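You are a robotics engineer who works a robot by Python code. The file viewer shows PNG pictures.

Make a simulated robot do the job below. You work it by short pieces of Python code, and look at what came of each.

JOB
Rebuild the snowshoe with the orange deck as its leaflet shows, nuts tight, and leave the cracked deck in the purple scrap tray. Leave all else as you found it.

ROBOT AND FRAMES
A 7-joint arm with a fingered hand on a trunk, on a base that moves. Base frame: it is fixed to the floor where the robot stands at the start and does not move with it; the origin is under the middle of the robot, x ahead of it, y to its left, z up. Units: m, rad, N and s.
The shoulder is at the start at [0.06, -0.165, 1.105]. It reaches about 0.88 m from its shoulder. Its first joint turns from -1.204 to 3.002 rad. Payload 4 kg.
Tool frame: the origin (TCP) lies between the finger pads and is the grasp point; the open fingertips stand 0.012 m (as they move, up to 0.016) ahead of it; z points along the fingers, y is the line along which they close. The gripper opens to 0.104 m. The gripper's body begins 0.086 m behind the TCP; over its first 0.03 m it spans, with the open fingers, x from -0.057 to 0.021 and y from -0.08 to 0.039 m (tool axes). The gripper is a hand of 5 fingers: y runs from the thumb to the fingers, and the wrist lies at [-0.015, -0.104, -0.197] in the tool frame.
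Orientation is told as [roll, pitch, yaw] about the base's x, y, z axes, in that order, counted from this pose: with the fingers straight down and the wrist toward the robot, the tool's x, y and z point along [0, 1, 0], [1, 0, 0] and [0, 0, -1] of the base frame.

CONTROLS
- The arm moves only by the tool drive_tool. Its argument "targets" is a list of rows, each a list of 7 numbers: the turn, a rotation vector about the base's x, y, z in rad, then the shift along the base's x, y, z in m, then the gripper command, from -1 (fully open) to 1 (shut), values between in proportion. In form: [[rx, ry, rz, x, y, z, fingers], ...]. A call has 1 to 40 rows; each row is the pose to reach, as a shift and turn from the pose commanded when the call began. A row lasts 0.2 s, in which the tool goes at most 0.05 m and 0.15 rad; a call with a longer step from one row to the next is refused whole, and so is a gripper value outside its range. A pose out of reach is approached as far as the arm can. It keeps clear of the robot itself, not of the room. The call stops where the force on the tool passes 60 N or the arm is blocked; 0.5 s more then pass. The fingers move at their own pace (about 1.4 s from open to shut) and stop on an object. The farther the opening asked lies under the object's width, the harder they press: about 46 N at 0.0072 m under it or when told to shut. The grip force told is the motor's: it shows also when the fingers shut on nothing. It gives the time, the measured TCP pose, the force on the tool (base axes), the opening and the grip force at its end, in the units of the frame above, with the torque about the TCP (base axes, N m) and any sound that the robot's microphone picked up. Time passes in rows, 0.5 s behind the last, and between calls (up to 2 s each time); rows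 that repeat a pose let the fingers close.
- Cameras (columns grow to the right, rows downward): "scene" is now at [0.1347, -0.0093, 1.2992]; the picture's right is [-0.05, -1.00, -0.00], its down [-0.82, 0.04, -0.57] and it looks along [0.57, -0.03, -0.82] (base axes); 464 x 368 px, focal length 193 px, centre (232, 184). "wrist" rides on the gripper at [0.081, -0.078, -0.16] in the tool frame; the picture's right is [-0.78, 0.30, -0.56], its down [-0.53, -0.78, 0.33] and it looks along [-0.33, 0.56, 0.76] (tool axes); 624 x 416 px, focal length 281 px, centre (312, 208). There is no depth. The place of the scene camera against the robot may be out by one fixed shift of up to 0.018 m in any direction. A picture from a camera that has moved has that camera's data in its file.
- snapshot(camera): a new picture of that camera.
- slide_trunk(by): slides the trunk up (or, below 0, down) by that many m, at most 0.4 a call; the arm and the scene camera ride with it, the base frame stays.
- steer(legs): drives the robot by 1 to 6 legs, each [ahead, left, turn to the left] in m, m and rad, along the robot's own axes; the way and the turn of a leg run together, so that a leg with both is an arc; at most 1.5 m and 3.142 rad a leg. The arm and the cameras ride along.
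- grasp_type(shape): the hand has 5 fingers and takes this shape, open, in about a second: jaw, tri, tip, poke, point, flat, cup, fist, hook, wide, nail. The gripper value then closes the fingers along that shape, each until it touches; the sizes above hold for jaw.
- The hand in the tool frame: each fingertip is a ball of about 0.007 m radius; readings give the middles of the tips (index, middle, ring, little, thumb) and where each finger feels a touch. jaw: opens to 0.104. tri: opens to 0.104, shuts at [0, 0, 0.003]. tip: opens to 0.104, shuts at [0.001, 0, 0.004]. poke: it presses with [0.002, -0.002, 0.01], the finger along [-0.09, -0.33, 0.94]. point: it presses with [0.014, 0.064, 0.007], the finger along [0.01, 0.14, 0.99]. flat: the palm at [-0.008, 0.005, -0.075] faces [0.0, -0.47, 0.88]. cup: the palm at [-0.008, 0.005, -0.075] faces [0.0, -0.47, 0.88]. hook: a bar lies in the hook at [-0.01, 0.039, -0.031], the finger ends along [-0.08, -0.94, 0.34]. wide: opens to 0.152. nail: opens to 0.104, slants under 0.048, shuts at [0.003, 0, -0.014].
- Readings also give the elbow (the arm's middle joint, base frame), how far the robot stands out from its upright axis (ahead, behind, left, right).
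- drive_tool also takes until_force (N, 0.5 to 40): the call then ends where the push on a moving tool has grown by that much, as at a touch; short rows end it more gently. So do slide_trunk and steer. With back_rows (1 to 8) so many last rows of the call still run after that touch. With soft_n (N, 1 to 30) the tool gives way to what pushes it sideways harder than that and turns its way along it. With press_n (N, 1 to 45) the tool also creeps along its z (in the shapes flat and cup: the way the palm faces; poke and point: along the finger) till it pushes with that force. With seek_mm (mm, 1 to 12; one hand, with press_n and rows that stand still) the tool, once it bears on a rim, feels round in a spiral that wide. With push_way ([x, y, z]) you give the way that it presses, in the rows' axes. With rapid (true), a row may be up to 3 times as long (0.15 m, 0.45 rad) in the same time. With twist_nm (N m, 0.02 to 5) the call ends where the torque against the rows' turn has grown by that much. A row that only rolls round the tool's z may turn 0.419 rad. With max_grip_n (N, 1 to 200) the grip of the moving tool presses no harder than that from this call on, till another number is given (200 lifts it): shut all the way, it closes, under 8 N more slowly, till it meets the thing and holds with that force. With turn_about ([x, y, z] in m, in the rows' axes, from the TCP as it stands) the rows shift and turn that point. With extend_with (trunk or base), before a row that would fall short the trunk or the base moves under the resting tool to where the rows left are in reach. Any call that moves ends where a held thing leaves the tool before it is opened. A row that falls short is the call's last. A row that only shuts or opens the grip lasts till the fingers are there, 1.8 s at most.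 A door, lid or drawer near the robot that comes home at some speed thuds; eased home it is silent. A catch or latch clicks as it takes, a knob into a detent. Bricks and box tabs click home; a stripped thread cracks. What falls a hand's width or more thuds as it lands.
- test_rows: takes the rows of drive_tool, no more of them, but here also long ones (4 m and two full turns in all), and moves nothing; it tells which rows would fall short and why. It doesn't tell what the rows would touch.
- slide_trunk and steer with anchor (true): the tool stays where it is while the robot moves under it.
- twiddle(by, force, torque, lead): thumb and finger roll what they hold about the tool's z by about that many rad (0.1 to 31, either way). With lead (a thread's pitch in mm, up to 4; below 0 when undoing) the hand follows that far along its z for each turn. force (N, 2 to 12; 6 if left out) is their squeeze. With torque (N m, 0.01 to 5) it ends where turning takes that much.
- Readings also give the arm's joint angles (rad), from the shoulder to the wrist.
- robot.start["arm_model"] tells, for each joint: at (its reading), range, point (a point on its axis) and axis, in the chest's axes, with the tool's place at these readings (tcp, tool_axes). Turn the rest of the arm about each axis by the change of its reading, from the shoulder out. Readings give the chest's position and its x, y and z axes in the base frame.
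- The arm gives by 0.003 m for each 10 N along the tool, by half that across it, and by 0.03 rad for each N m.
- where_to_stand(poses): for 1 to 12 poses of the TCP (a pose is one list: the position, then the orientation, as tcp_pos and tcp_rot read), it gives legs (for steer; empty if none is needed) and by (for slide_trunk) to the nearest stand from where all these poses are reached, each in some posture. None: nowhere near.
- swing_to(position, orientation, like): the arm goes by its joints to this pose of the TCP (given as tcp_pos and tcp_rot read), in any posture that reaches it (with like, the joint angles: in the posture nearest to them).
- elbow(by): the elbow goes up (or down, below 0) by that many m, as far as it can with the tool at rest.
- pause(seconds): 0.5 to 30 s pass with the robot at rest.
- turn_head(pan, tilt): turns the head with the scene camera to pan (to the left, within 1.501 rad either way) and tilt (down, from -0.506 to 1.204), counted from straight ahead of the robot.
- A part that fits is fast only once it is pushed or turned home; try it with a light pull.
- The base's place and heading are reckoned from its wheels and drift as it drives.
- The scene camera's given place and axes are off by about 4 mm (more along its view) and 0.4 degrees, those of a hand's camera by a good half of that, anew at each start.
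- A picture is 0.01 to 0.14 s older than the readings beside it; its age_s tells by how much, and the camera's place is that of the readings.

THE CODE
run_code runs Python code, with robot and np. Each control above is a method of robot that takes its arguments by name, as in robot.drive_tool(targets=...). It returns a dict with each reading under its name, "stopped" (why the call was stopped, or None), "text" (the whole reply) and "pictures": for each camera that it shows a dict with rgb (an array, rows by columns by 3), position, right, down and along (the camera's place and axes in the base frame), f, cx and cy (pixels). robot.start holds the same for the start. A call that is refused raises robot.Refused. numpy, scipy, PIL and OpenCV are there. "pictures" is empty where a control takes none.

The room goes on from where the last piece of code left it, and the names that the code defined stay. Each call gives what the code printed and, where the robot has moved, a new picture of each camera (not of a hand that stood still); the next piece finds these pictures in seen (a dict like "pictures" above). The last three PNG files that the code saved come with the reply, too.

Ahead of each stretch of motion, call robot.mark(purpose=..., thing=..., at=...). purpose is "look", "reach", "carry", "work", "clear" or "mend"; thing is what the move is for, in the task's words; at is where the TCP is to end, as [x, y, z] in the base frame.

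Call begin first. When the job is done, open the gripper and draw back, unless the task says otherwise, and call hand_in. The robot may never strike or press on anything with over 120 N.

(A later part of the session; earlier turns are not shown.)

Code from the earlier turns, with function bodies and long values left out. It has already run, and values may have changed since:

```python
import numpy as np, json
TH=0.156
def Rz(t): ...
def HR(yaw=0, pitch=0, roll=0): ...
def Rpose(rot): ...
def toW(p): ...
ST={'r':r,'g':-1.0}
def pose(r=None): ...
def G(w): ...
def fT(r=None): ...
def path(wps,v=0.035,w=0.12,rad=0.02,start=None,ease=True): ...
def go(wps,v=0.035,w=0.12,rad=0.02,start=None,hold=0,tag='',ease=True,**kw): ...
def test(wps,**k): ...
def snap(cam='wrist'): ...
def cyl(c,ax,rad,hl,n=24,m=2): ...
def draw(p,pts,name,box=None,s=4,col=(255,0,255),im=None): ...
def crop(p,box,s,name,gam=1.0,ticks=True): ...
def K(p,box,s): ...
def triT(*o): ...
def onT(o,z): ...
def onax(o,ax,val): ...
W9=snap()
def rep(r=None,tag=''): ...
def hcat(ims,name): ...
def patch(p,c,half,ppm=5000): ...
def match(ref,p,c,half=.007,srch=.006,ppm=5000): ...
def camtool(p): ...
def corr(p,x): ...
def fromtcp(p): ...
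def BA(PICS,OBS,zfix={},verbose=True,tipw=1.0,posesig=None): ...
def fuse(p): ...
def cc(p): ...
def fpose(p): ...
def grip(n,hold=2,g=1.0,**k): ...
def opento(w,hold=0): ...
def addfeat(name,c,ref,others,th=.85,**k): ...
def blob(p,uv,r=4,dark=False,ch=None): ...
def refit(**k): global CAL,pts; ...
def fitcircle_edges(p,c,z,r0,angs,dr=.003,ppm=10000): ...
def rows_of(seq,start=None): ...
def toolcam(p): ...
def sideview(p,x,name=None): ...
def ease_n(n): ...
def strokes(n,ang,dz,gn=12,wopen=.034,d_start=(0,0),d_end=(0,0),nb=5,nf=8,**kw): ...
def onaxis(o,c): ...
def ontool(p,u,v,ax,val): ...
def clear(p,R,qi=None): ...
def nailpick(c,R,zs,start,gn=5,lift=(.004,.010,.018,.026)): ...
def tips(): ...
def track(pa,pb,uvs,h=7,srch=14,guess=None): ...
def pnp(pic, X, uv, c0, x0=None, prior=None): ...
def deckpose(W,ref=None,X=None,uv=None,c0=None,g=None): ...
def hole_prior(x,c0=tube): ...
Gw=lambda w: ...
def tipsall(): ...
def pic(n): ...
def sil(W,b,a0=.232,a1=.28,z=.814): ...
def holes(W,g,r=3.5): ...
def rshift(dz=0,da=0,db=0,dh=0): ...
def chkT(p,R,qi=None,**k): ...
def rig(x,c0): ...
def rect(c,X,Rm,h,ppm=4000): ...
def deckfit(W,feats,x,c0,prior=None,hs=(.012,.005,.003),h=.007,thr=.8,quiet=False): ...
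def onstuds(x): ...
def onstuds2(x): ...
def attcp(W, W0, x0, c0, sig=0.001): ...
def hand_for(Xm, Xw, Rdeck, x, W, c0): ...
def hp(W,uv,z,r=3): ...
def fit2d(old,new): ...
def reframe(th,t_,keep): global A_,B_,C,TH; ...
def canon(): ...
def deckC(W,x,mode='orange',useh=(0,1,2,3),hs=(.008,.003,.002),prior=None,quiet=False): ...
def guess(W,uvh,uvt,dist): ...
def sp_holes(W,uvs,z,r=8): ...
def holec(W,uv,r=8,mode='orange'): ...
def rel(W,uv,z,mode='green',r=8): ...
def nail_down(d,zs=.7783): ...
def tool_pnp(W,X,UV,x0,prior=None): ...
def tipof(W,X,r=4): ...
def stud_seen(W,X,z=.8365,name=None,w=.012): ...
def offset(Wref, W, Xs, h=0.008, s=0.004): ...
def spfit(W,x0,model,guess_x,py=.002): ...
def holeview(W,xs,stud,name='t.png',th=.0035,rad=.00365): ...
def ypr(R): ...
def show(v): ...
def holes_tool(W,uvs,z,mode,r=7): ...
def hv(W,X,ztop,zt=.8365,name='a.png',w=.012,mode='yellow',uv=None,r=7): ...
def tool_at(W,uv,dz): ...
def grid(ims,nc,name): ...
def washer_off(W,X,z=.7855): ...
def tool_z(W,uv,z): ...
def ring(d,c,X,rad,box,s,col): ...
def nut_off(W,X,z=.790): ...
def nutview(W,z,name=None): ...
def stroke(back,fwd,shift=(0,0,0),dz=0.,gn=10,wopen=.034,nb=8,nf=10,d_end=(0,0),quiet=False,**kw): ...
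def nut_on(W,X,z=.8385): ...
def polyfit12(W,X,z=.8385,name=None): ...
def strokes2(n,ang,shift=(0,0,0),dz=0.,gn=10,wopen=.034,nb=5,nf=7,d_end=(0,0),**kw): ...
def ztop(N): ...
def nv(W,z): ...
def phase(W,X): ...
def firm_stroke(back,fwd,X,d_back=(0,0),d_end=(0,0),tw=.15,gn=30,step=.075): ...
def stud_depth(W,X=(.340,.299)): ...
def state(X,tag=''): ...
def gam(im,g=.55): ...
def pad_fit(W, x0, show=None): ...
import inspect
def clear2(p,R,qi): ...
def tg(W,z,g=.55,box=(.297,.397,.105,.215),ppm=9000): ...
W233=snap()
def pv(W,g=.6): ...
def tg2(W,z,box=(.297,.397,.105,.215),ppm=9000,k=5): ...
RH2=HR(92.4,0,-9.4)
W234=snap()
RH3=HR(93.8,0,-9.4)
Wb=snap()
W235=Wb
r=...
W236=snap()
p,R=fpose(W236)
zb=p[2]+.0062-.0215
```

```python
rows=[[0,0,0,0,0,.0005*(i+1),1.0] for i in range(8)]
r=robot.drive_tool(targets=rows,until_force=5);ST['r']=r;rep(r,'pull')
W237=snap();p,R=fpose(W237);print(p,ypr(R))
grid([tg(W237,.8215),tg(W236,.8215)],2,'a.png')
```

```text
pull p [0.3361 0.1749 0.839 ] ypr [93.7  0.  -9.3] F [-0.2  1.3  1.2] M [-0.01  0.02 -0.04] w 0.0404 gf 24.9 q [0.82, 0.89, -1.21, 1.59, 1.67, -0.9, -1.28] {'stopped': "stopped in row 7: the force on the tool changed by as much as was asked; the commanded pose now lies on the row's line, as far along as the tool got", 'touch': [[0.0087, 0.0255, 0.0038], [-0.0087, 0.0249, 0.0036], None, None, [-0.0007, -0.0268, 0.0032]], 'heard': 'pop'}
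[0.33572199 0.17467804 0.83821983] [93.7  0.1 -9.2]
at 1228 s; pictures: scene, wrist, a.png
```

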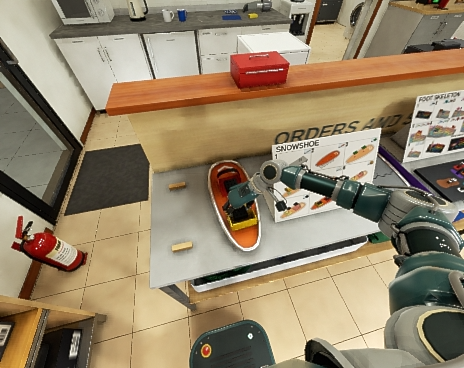

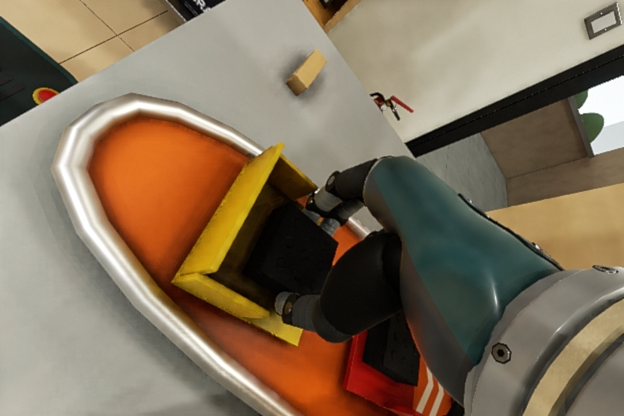

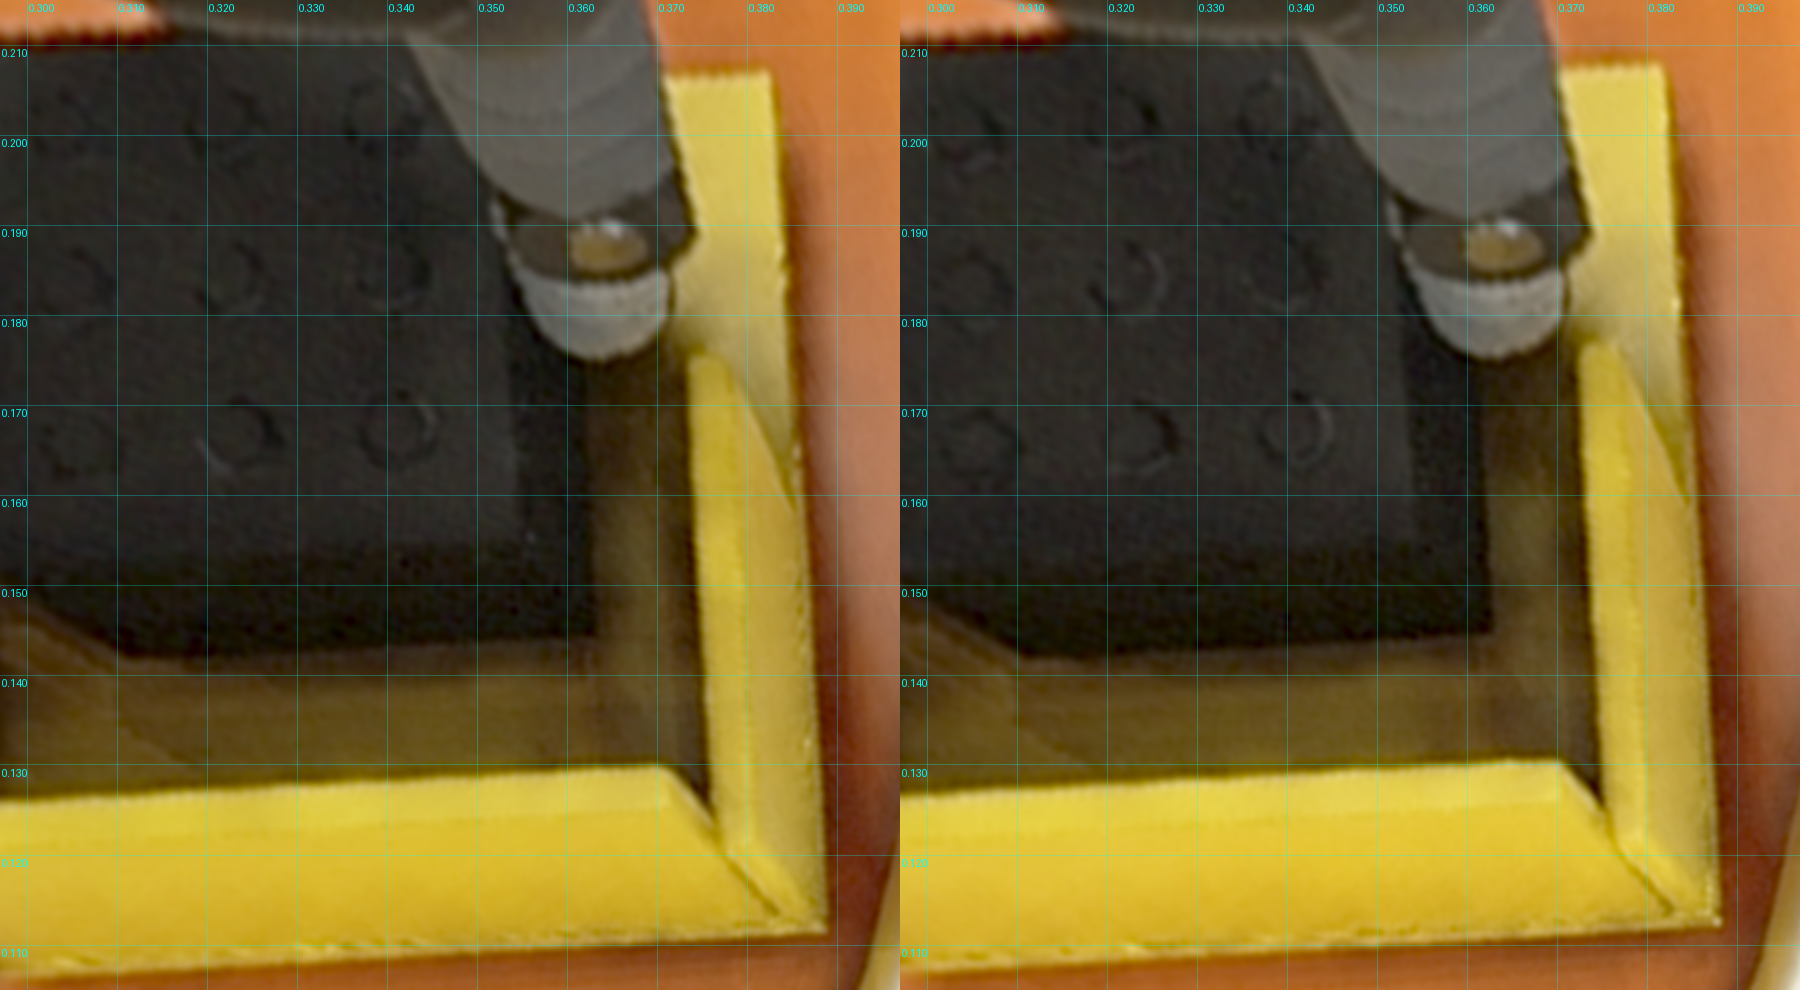

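```python
for n in list(range(2,14))+list(range(219,238)):
    W=globals().get('W%d'%n)
    if W is None or 'r' not in W: continue
    rr=W['r'];p,R=pose(rr)
    print(n,rr['time_s'],p.round(4),fT(rr),rr.get('mean force'),rr['width'],rr['grip_force'],rr.get('heard'),(rr.get('stopped') or '')[:40])
```

```text
7 35.2 [0.2403 0.11   0.9797] [-0.   0.6 -0.8] None 0.102 0.0 None 
8 37.0 [0.3296 0.163  0.9123] [-0.5  0.2  0.2] None 0.0742 0.2 None 
9 39.4 [0.3276 0.179  0.8354] [-1.5  0.4  7.2] None 0.055 0.1 None 
10 40.9 [0.3309 0.1796 0.8358] [-1.4  0.9  3.3] [-1.57, 0.29, 2.96] 0.0456 25.1 None 
11 42.4 [0.3306 0.1789 0.8467] [ 0.5  0.3 -1. ] None 0.0407 25.4 pop 
12 49.4 [0.7858 0.0557 0.7936] [0.3 0.4 1.7] None 0.0404 24.9 None stopped in row 10: the force on the tool
13 57.1 [0.3309 0.2881 0.897 ] [0.7 0.2 1.1] None 0.0662 0.0 None 
219 1179.5 [0.7002 0.0509 0.7945] [ 0.  -1.1  0.3] [0.02, -0.07, -0.09] 0.0409 25.2 None 
220 1180.9 [0.6964 0.0455 0.8304] [ 0.6 -1.  -0.3] None 0.0408 25.3 None 
221 1186.7 [0.3437 0.2948 0.8456] [ 0.  -0.4  0.6] None 0.0402 24.9 None 
222 1189.1 [0.3408 0.2932 0.8405] [ 1.5 -0.   0.7] None 0.0403 24.5 None stopped in row 9: the force on the tool 
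223 1190.8 [0.3427 0.2923 0.8399] [ 1.  -0.7 10.1] [0.8, -0.12, 9.58] 0.0409 25.0 None 
224 1193.5 [0.3419 0.2926 0.8386] [ 0.2  3.7 12.3] [0.26, 3.29, 10.64] 0.0411 25.2 None 
225 1195.3 [0.3402 0.2946 0.8381] [ 0.4 -0.2 24. ] [0.73, 1.4, 23.96] 0.0376 41.5 None 
226 1196.7 [0.3419 0.2924 0.8368] [1.3 1.7 4.1] None 0.0381 30.5 snap 
227 1199.0 [0.3415 0.2913 0.8383] [ 0.7  4.2 -1.8] [-0.96, 4.24, -2.77] 0.0382 29.9 None 
228 1201.6 [0.3441 0.2874 0.8709] [-0.4  0.8  0.9] None 0.0652 0.0 None 
229 1207.0 [0.7886 0.0358 0.8276] [ 0.7  0.3 -0.7] None 0.067 0.0 None 
230 1209.2 [0.7919 0.0367 0.7954] [ 0.6  0.  -0.1] None 0.0646 0.0 None 
231 1211.3 [0.7917 0.0369 0.7954] [-0.9  0.4 -0.1] [0.07, 0.05, 0.21] 0.0415 25.1 None 
232 1218.5 [0.3357 0.1771 0.859 ] [-0.5  1.5  0.1] None 0.0414 24.8 None 
233 1220.5 [0.3356 0.1744 0.8439] [ 0.1 -0.1 -0.9] [0.24, 0.06, -0.01] 0.0404 24.3 None 
234 1221.8 [0.3352 0.1742 0.8437] [ 0.9 -0.6 -0.4] [-0.17, 0.23, 0.12] 0.0406 25.1 None 
235 1223.0 [0.3353 0.1745 0.8414] [-0.4 -0.  -0.3] None 0.0406 25.0 None 
236 1226.0 [0.3358 0.1745 0.838 ] [0.5 0.7 2.3] None 0.0404 25.1 snap stopped in row 12: the force on the tool
237 1227.9 [0.3361 0.1749 0.839 ] [-0.2  1.3  1.2] None 0.0404 24.9 pop stopped in row 7: the force on the tool
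at 1228 s; pictures: none, as the robot has not moved
```

```python
robot.mark(purpose='mend',thing='heel pad',at=toW(np.array([.3363,.1751,.837])).tolist())
rows=[[0,0,0,0,0,z,1.0] for z in (.0015,.0035,.005,.0055)]
r=robot.drive_tool(targets=rows);ST['r']=r;rep(r,'lift')
W238=snap();p,R=fpose(W238);print(p,ypr(R));zb=p[2]+.0062-.0215;print(zb)
grid([tg(W238,.8215),tg2(W238,zb,k=4)],2,'a.png')
grid([pv(W236),pv(W238)],2,'b.png')
```

```text
lift p [0.3353 0.1755 0.8428] ypr [93.8  0.  -9.2] F [-0.4 -0.5 -0.5] M [ 0.01 -0.02  0.  ] w 0.0404 gf 24.8 q [0.83, 0.89, -1.21, 1.6, 1.67, -0.91, -1.27] {'touch': [[0.0085, 0.0246, 0.0044], [-0.008, 0.0252, 0.0039], None, None, [0.0006, -0.0274, 0.003]]}
[0.33534173 0.17577882 0.843419  ] [93.8 -0.  -9.1]
0.8281190039851499
at 1229 s; pictures: scene, wrist, a.png, b.png
```

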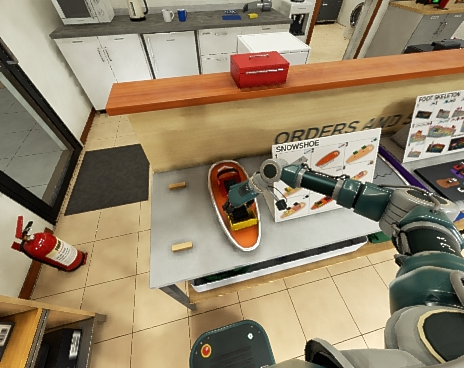

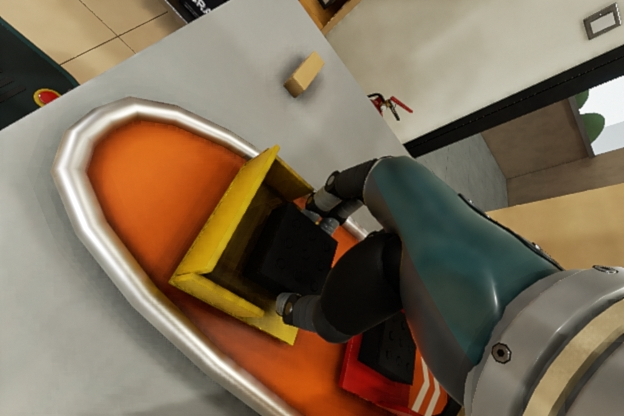

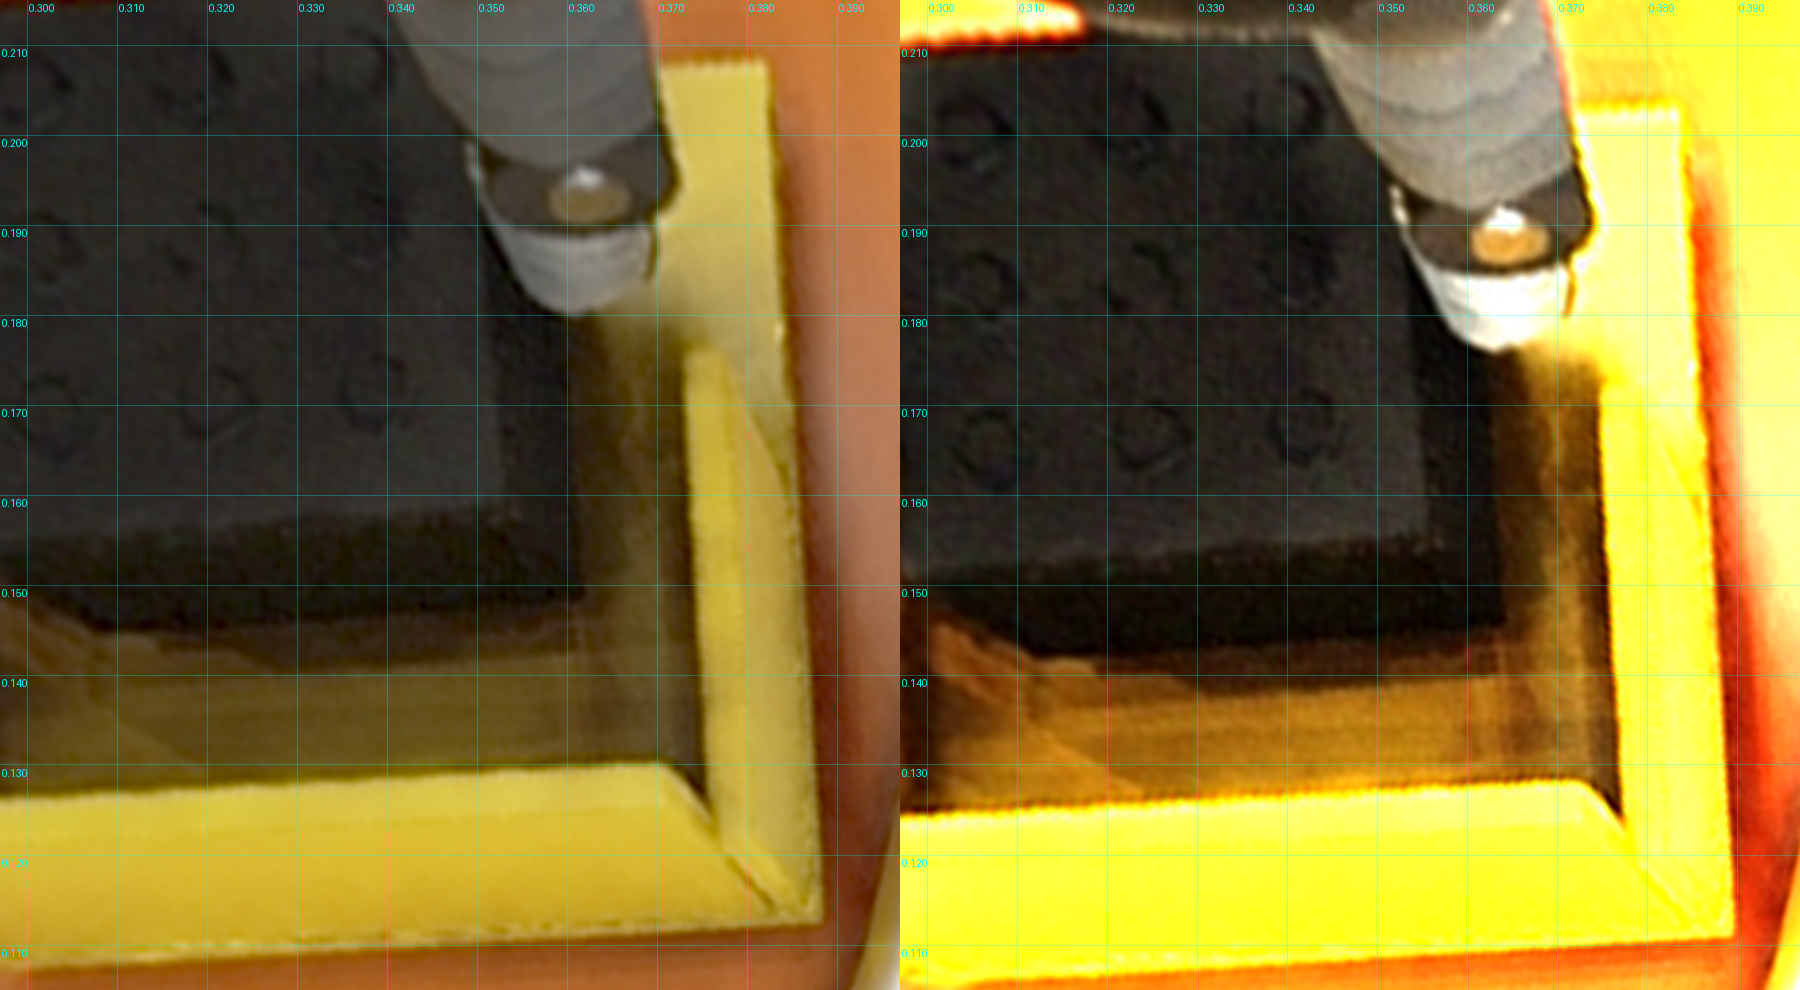

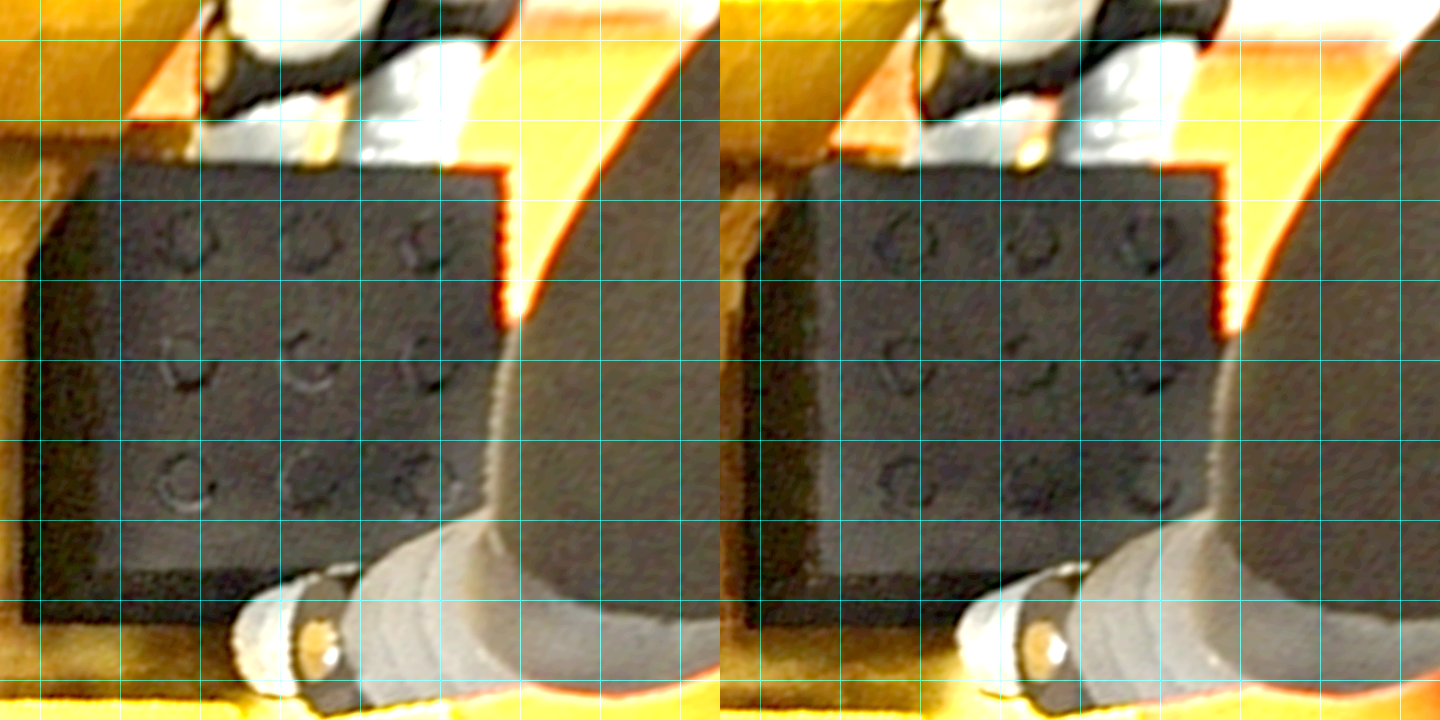

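```python
def tv(v): return (Rz(TH)@np.array(v,float)).tolist()
zs=[-.001,-.002,-.003]+[-.003-.0008*(i+1) for i in range(15)]
rows=[[0,0,0,*tv([-.0002,-.0001,z]),1.0] for z in zs]
r=robot.drive_tool(targets=rows,until_force=16);ST['r']=r;rep(r,'press')
W239=snap();p,R=fpose(W239);print(p,ypr(R));zb=p[2]+.0062-.0215;print(zb)
grid([tg(W239,.8215),tg(W236,.8215)],2,'a.png')
```

```text
press p [0.3358 0.1752 0.8381] ypr [93.7  0.2 -8.9] F [ 1.2 -0.1  3.3] M [-0.06 -0.    0.03] w 0.0402 gf 24.8 q [0.81, 0.88, -1.2, 1.58, 1.68, -0.91, -1.28] {'stopped': "stopped in row 18: the force on the tool changed by as much as was asked; the commanded pose now lies on the row's line, as far along as the tool got", 'touch': [[0.0091, 0.0247, 0.0042], [-0.0084, 0.0249, 0.0038], None, None, [0.0004, -0.0279, 0.0024]], 'heard': 'snap'}
[0.33565084 0.17514425 0.83759583] [93.7  0.3 -8.9]
0.822295828854531
at 1233 s; pictures: scene, wrist, a.png
```

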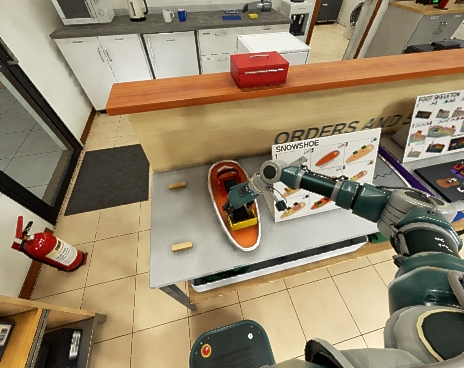

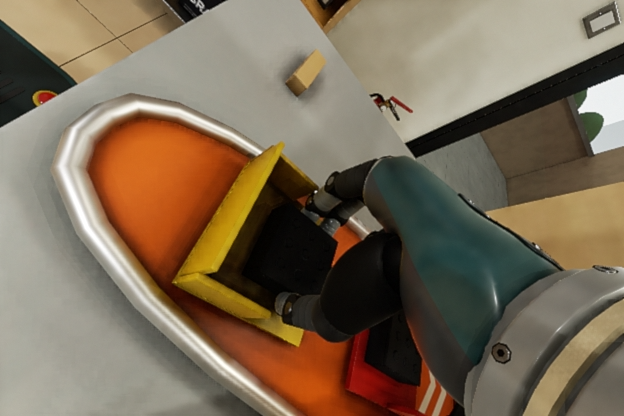

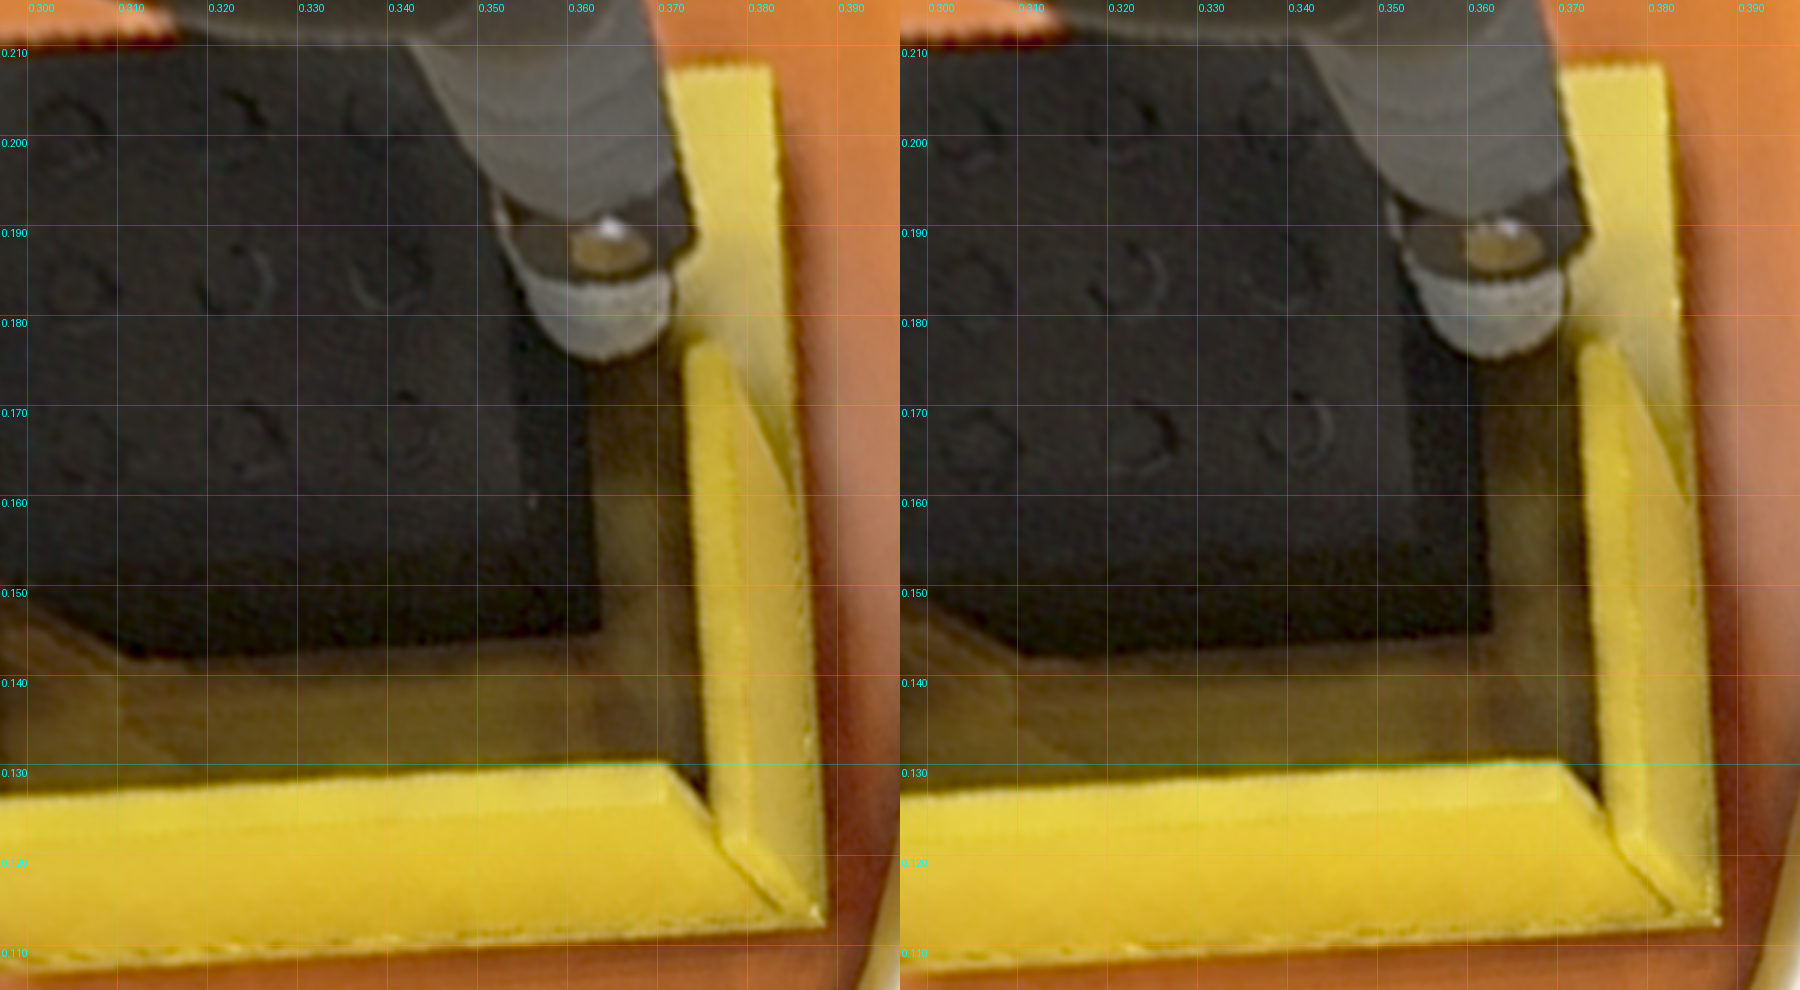

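```python
robot.mark(purpose='work',thing='heel pad',at=toW(np.array([.3358,.1752,.8385])).tolist())
rows=[[0,0,0,0,0,z,1.0] for z in (.0007,.0014,.002,.002,.002,.002,.002)]
r=robot.drive_tool(targets=rows);ST['r']=r;rep(r,'pull')
W240=snap();p,R=fpose(W240);print(p,ypr(R))
grid([tg(W240,.8215),tg(W239,.8215)],2,'a.png')
```

```text
pull p [0.3359 0.1751 0.8384] ypr [93.8  0.3 -9.3] F [ 0.   0.1 -1.4] M [-0.09  0.   -0.01] w 0.0402 gf 24.8 q [0.81, 0.89, -1.2, 1.58, 1.67, -0.9, -1.28] {'mean force': [0.48, 0.0, -0.81], 'touch': [[0.0091, 0.0244, 0.0042], [-0.0089, 0.0252, 0.0041], None, None, [-0.0003, -0.0268, 0.0025]]}
[0.33543288 0.1753067  0.83792569] [93.8  0.3 -9.2]
at 1235 s; pictures: scene, wrist, a.png
```

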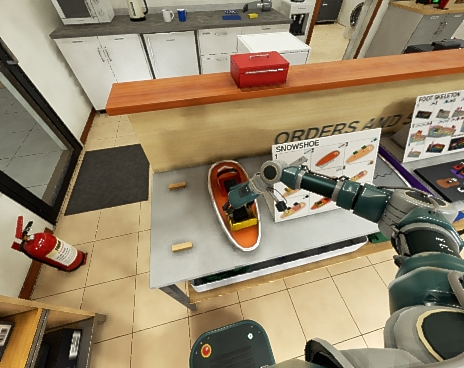

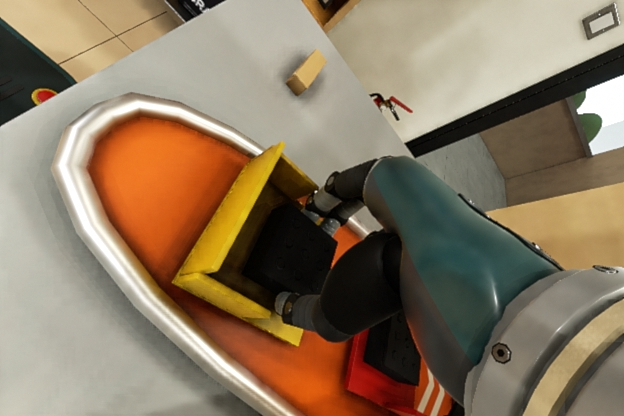

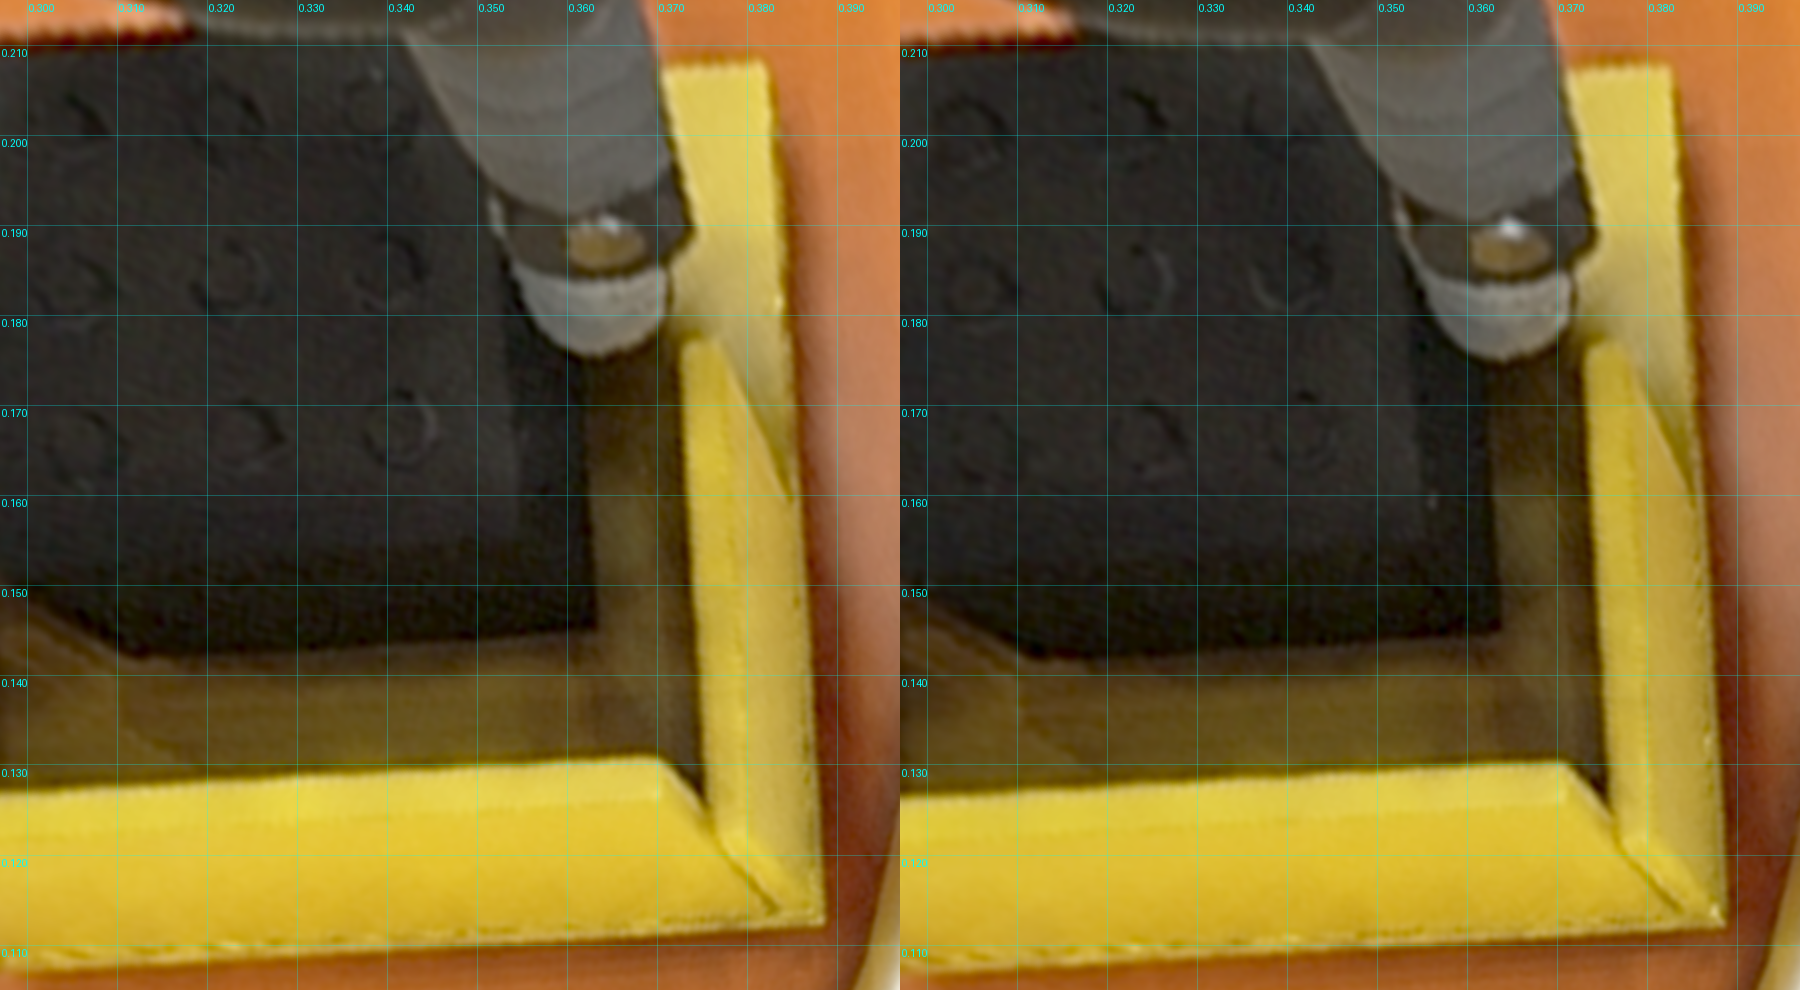

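```python
robot.mark(purpose='clear',thing='heel pad',at=toW(np.array([.45,.01,.96])).tolist())
r=robot.drive_tool(targets=[[0,0,0,0,0,-.0004,G(.058)]]*3);ST['r']=r;ST['g']=G(.058);rep(r,'open')
tipsall()
W241=snap()
grid([tg(W241,.8215),tg(W9,.8215)],2,'a.png')
p0,R0=pose()
wps=[([p0[0],p0[1]+.001,.875],R0,None),([.339,.168,.905],HR(91,0,-9.4),G(.07)),([.37,.11,.93],HR(72,0,-9),G(.10)),([.45,.01,.96],HR(35,0,-6),-1.0)]
q=None
for p,R,g in path(wps,v=.028,w=.12):
    c=clear(p,R,q);q=np.array(c['q']);print(p.round(3),round(ypr(R)[0]),round(g,2),c)
test(wps,v=.028,w=.12)
```

```text
open p [0.3351 0.1757 0.8388] ypr [93.6  0.4 -9.3] F [-0.8  0.3  0.6] M [ 0.    0.   -0.05] w 0.0594 gf 0.0 q [0.81, 0.89, -1.2, 1.59, 1.67, -0.9, -1.28] {'mean force': [-0.32, 0.48, 0.03], 'touch': [[0.0167, 0.0432, -0.0158], None, None, None, None]}
   tool [[0.009, 0.0383, 0.0044], [-0.0089, 0.0362, 0.0041], [-0.0255, -0.0072, -0.0554], [0.0, -0.0369, 0.0033]]
   table [[0.2974, 0.1651, 0.8333], [0.2984, 0.1828, 0.8365], [0.3417, 0.1923, 0.8976], [0.3719, 0.1785, 0.8353]]
[0.335 0.176 0.839] -80 -0.12 {'err': 0.0, 'leaf': 0.162, 'slab': 0.174, 'q': [0.23, -0.34, -0.05, 1.61, 2.15, 1.71, -1.85], 'm': 0.06}
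[0.335 0.176 0.841] -74 -0.12 {'err': 0.0, 'leaf': 0.163, 'slab': 0.18, 'q': [0.2, -0.31, -0.08, 1.65, 2.19, 1.66, -1.94], 'm': 0.09}
[0.335 0.176 0.842] -67 -0.12 {'err': 0.0, 'leaf': 0.162, 'slab': 0.189, 'q': [0.16, -0.28, -0.11, 1.7, 2.23, 1.62, -2.03], 'm': 0.12}
[0.335 0.176 0.843] -60 -0.12 {'err': 0.0, 'leaf': 0.161, 'slab': 0.198, 'q': [0.13, -0.25, -0.13, 1.75, 2.28, 1.58, -2.11], 'm': 0.15}
[0.335 0.176 0.845] -53 -0.12 {'err': 0.0, 'leaf': 0.159, 'slab': 0.209, 'q': [0.11, -0.21, -0.15, 1.79, 2.34, 1.54, -2.2], 'm': 0.19}
[0.335 0.176 0.846] -47 -0.12 {'err': 0.0, 'leaf': 0.157, 'slab': 0.221, 'q': [0.08, -0.17, -0.17, 1.83, 2.41, 1.5, -2.29], 'm': 0.23}
[0.335 0.176 0.848] -40 -0.12 {'err': 0.0, 'leaf': 0.153, 'slab': 0.233, 'q': [0.06, -0.13, -0.19, 1.86, 2.49, 1.46, -2.38], 'm': 0.27}
[0.335 0.176 0.849] -33 -0.12 {'err': 0.0, 'leaf': 0.15, 'slab': 0.246, 'q': [0.05, -0.09, -0.2, 1.9, 2.57, 1.43, -2.46], 'm': 0.29}
[0.335 0.176 0.85 ] -26 -0.12 {'err': 0.0, 'leaf': 0.145, 'slab': 0.259, 'q': [0.03, -0.04, -0.21, 1.93, 2.66, 1.4, -2.55], 'm': 0.2}
[0.335 0.176 0.852] -20 -0.12 {'err': 0.0, 'leaf': 0.141, 'slab': 0.272, 'q': [0.03, 0.02, -0.21, 1.95, 2.76, 1.36, -2.63], 'm': 0.11}
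[0.335 0.176 0.853] -13 -0.12 {'err': 0.0, 'leaf': 0.136, 'slab': 0.28, 'q': [-0.0, -0.08, -0.11, 1.97, 2.8, 1.29, -2.87], 'm': 0.06}
[0.335 0.176 0.855] -6 -0.12 {'err': 0.0176, 'leaf': 0.143, 'slab': 0.282, 'q': [-0.02, -0.08, -0.13, 1.98, 2.8, 1.26, -2.94], 'm': 0.06}
[0.335 0.176 0.856] 0 -0.12 {'err': 0.0383, 'leaf': 0.153, 'slab': 0.287, 'q': [-0.03, -0.02, -0.2, 1.98, 2.8, 1.24, -2.94], 'm': 0.06}
[0.335 0.176 0.857] 7 -0.12 {'err': 0.0587, 'leaf': 0.162, 'slab': 0.294, 'q': [-0.04, 0.03, -0.26, 1.99, 2.8, 1.22, -2.94], 'm': 0.06}
[0.335 0.176 0.859] 14 -0.12 {'err': 0.0785, 'leaf': 0.171, 'slab': 0.304, 'q': [-0.05, 0.1, -0.33, 2.0, 2.8, 1.18, -2.94], 'm': 0.06}
[0.335 0.176 0.86 ] 21 -0.12 {'err': 0.0977, 'leaf': 0.178, 'slab': 0.315, 'q': [-0.06, 0.16, -0.39, 2.01, 2.8, 1.14, -2.94], 'm': 0.06}
[0.335 0.176 0.861] 27 -0.12 {'err': 0.116, 'leaf': 0.183, 'slab': 0.326, 'q': [-0.08, 0.24, -0.45, 2.02, 2.8, 1.09, -2.94], 'm': 0.06}
[0.335 0.176 0.863] 34 -0.12 {'err': 0.0403, 'leaf': 0.076, 'slab': 0.284, 'q': [1.61, 0.85, -2.51, 1.91, 2.8, 0.49, -1.22], 'm': 0.06}
[0.335 0.176 0.864] 41 -0.12 {'err': 0.0328, 'leaf': 0.073, 'slab': 0.274, 'q': [1.64, 0.85, -2.51, 1.89, 2.8, 0.38, -1.29], 'm': 0.06}
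[0.335 0.176 0.866] 48 -0.12 {'err': 0.0262, 'leaf': 0.07, 'slab': 0.264, 'q': [1.66, 0.84, -2.51, 1.86, 2.8, 0.28, -1.36], 'm': 0.06}
[0.335 0.176 0.867] 54 -0.12 {'err': 0.0202, 'leaf': 0.068, 'slab': 0.25, 'q': [1.68, 0.84, -2.51, 1.84, 2.8, 0.17, -1.43], 'm': 0.06}
[0.335 0.177 0.868] 61 -0.12 {'err': 0.0148, 'leaf': 0.066, 'slab': 0.238, 'q': [1.7, 0.83, -2.51, 1.81, 2.8, 0.06, -1.5], 'm': 0.06}
[0.335 0.177 0.87 ] 68 -0.12 {'err': 0.0003, 'leaf': 0.071, 'slab': 0.221, 'q': [1.74, 0.81, -2.51, 1.8, 1.72, -0.05, -0.49], 'm': 0.06}
[0.335 0.177 0.871] 74 -0.12 {'err': 0.0, 'leaf': 0.067, 'slab': 0.215, 'q': [1.57, 0.91, -2.24, 1.76, 1.93, -0.26, -0.89], 'm': 0.33}
[0.335 0.177 0.872] 81 -0.12 {'err': 0.0, 'leaf': 0.058, 'slab': 0.208, 'q': [1.5, 0.93, -2.12, 1.72, 2.04, -0.39, -1.12], 'm': 0.45}
[0.335 0.177 0.874] 88 -0.12 {'err': 0.0, 'leaf': 0.049, 'slab': 0.199, 'q': [1.46, 0.93, -2.05, 1.68, 2.11, -0.51, -1.29], 'm': 0.52}
[0.336 0.175 0.882] 93 -0.14 {'err': 0.0, 'leaf': 0.046, 'slab': 0.188, 'q': [1.46, 0.93, -2.01, 1.66, 2.14, -0.6, -1.4], 'm': 0.55}
[0.34  0.166 0.901] 91 -0.34 {'err': 0.0, 'leaf': 0.065, 'slab': 0.19, 'q': [1.52, 0.97, -2.05, 1.74, 2.09, -0.58, -1.29], 'm': 0.52}
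[0.349 0.148 0.913] 85 -0.54 {'err': 0.0, 'leaf': 0.085, 'slab': 0.211, 'q': [1.61, 1.04, -2.13, 1.86, 1.96, -0.5, -1.08], 'm': 0.44}
[0.36  0.128 0.922] 78 -0.74 {'err': 0.0, 'leaf': 0.102, 'slab': 0.237, 'q': [1.68, 1.12, -2.21, 1.98, 1.76, -0.44, -0.81], 'm': 0.36}
[0.372 0.108 0.93 ] 71 -0.92 {'err': 0.0, 'leaf': 0.124, 'slab': 0.264, 'q': [1.71, 1.22, -2.23, 2.09, 1.52, -0.44, -0.52], 'm': 0.34}
[0.386 0.09  0.936] 64 -0.94 {'err': 0.0, 'leaf': 0.144, 'slab': 0.288, 'q': [1.71, 1.32, -2.22, 2.17, 1.33, -0.47, -0.3], 'm': 0.34}
[0.401 0.072 0.942] 58 -0.95 {'err': 0.0, 'leaf': 0.166, 'slab': 0.308, 'q': [1.7, 1.42, -2.21, 2.25, 1.18, -0.51, -0.12], 'm': 0.27}
[0.415 0.054 0.947] 51 -0.97 {'err': 0.0, 'leaf': 0.189, 'slab': 0.328, 'q': [1.7, 1.52, -2.2, 2.32, 1.06, -0.55, 0.03], 'm': 0.2}
[0.43  0.036 0.952] 44 -0.98 {'err': 0.0, 'leaf': 0.211, 'slab': 0.348, 'q': [1.7, 1.63, -2.2, 2.38, 0.97, -0.6, 0.14], 'm': 0.13}
[0.444 0.017 0.958] 38 -0.99 {'err': 0.0, 'leaf': 0.234, 'slab': 0.368, 'q': [1.7, 1.74, -2.2, 2.44, 0.91, -0.65, 0.23], 'm': 0.07}
[0.45 0.01 0.96] 35 -1.0 {'err': 0.002, 'leaf': 0.241, 'slab': 0.375, 'q': [1.68, 1.78, -2.18, 2.45, 0.9, -0.66, 0.26], 'm': 0.06}
would fall short: row 21, 22, 23, 24, 25, 26, 27, 28, 29, 30, 31 (row 21: joint 7 at its end (1 is at the shoulder); short by 0.002 m and 0.07 rad; another posture of the arm reaches the last pose; with extend_with the robot looks for a place from which the rows are in reach)
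fingertips at the last pose, as now bent (base frame): [[0.879, -0.303, 0.955], [0.864, -0.312, 0.956], [0.827, -0.287, 1.015], [0.818, -0.294, 1.023], [0.825, -0.25, 0.956]]
at 1237 s; pictures: scene, wrist, a.png
```

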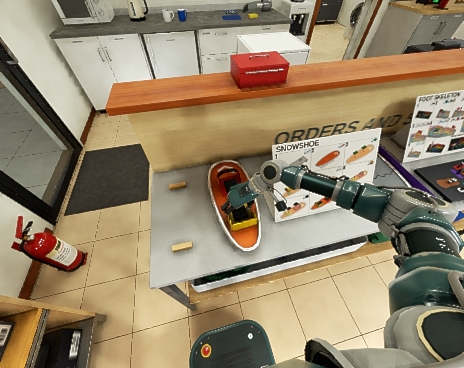

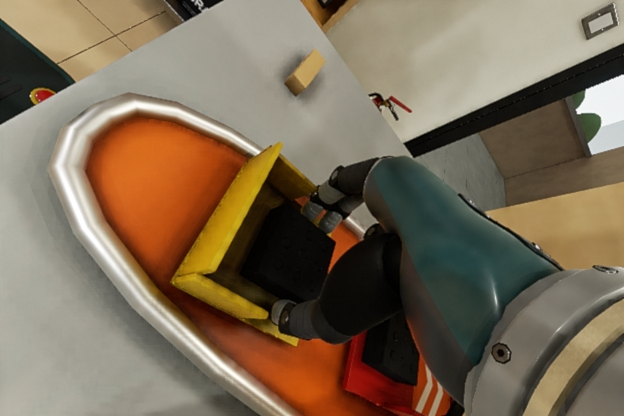

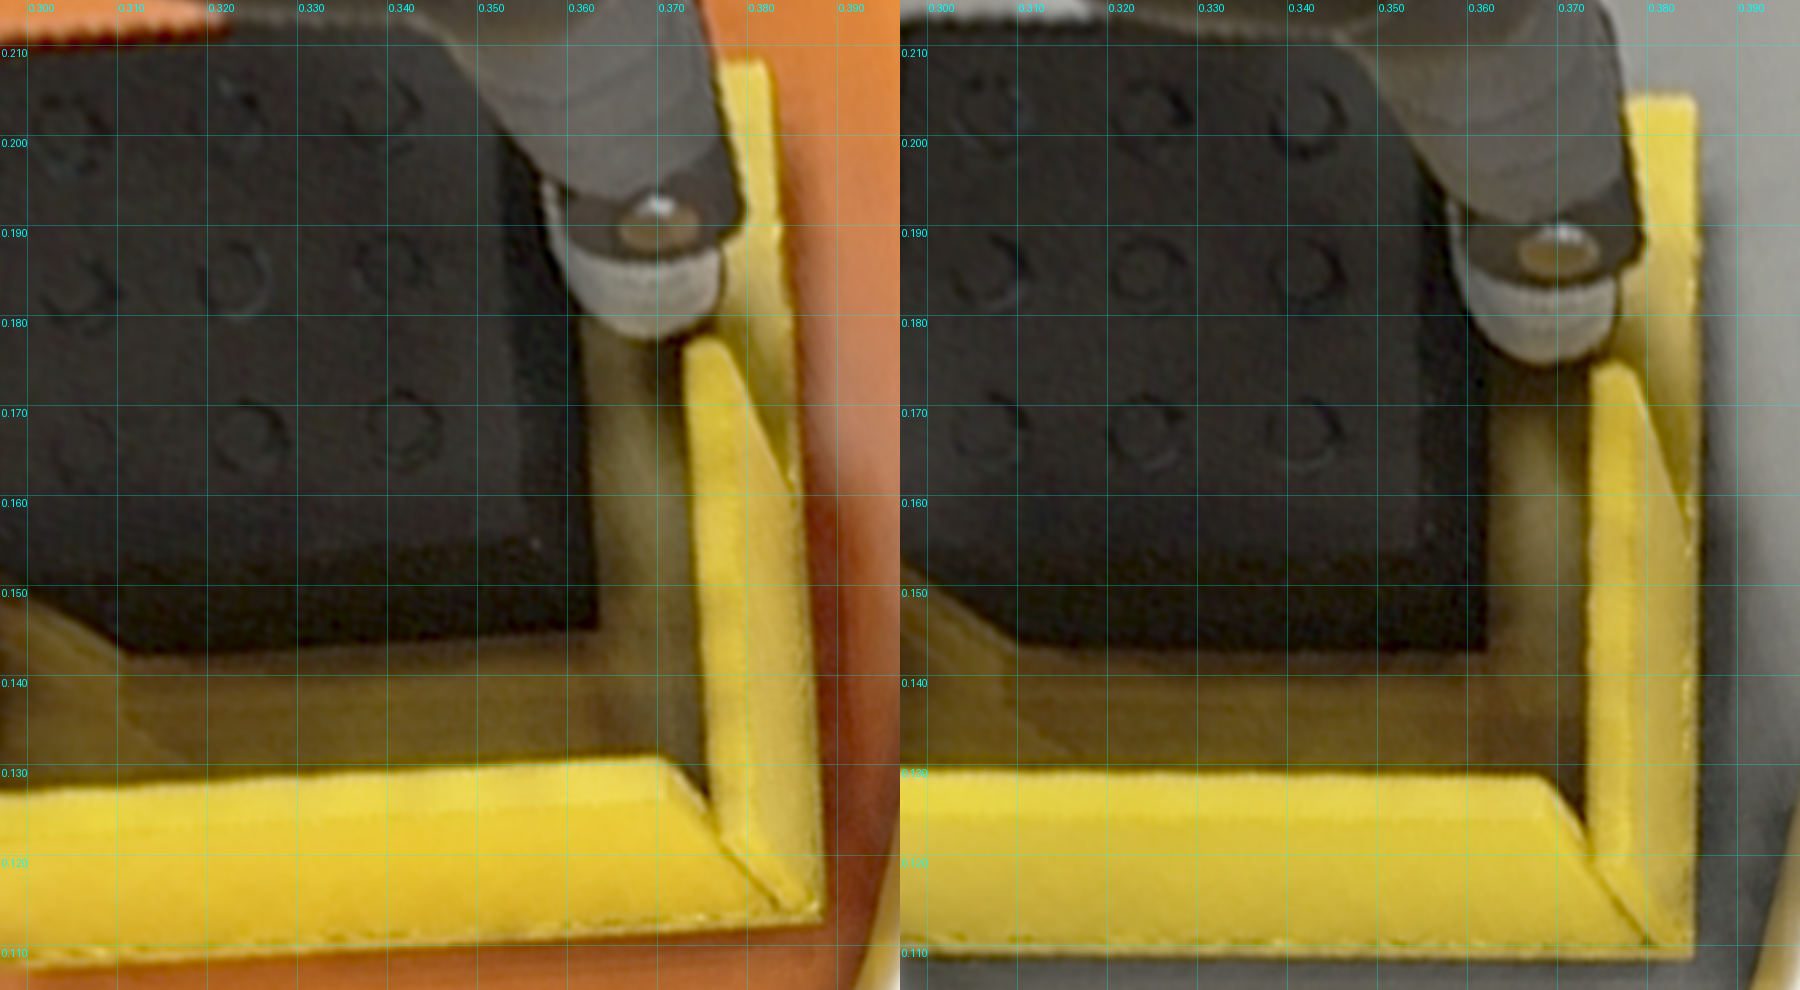

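```python
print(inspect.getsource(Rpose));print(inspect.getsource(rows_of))
import types
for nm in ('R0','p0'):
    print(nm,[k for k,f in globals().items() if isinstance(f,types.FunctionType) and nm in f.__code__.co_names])
Rsave=R0.copy()
R0=np.array([[0,1,0],[1,0,0],[0,0,-1.]]).T
pp,RR_=pose();print(pp,ypr(RR_),np.abs(RR_-Rsave).max())
```

```text
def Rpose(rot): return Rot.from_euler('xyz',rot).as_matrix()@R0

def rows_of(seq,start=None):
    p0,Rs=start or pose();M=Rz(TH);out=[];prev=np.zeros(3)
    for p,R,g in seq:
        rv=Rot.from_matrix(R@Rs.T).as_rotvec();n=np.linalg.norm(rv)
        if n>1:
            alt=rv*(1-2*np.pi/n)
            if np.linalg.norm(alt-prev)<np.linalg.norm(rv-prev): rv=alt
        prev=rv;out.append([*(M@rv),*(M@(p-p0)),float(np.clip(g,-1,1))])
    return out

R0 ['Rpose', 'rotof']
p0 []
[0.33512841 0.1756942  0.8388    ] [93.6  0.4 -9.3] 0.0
at 1237 s; pictures: none, as the robot has not moved
```

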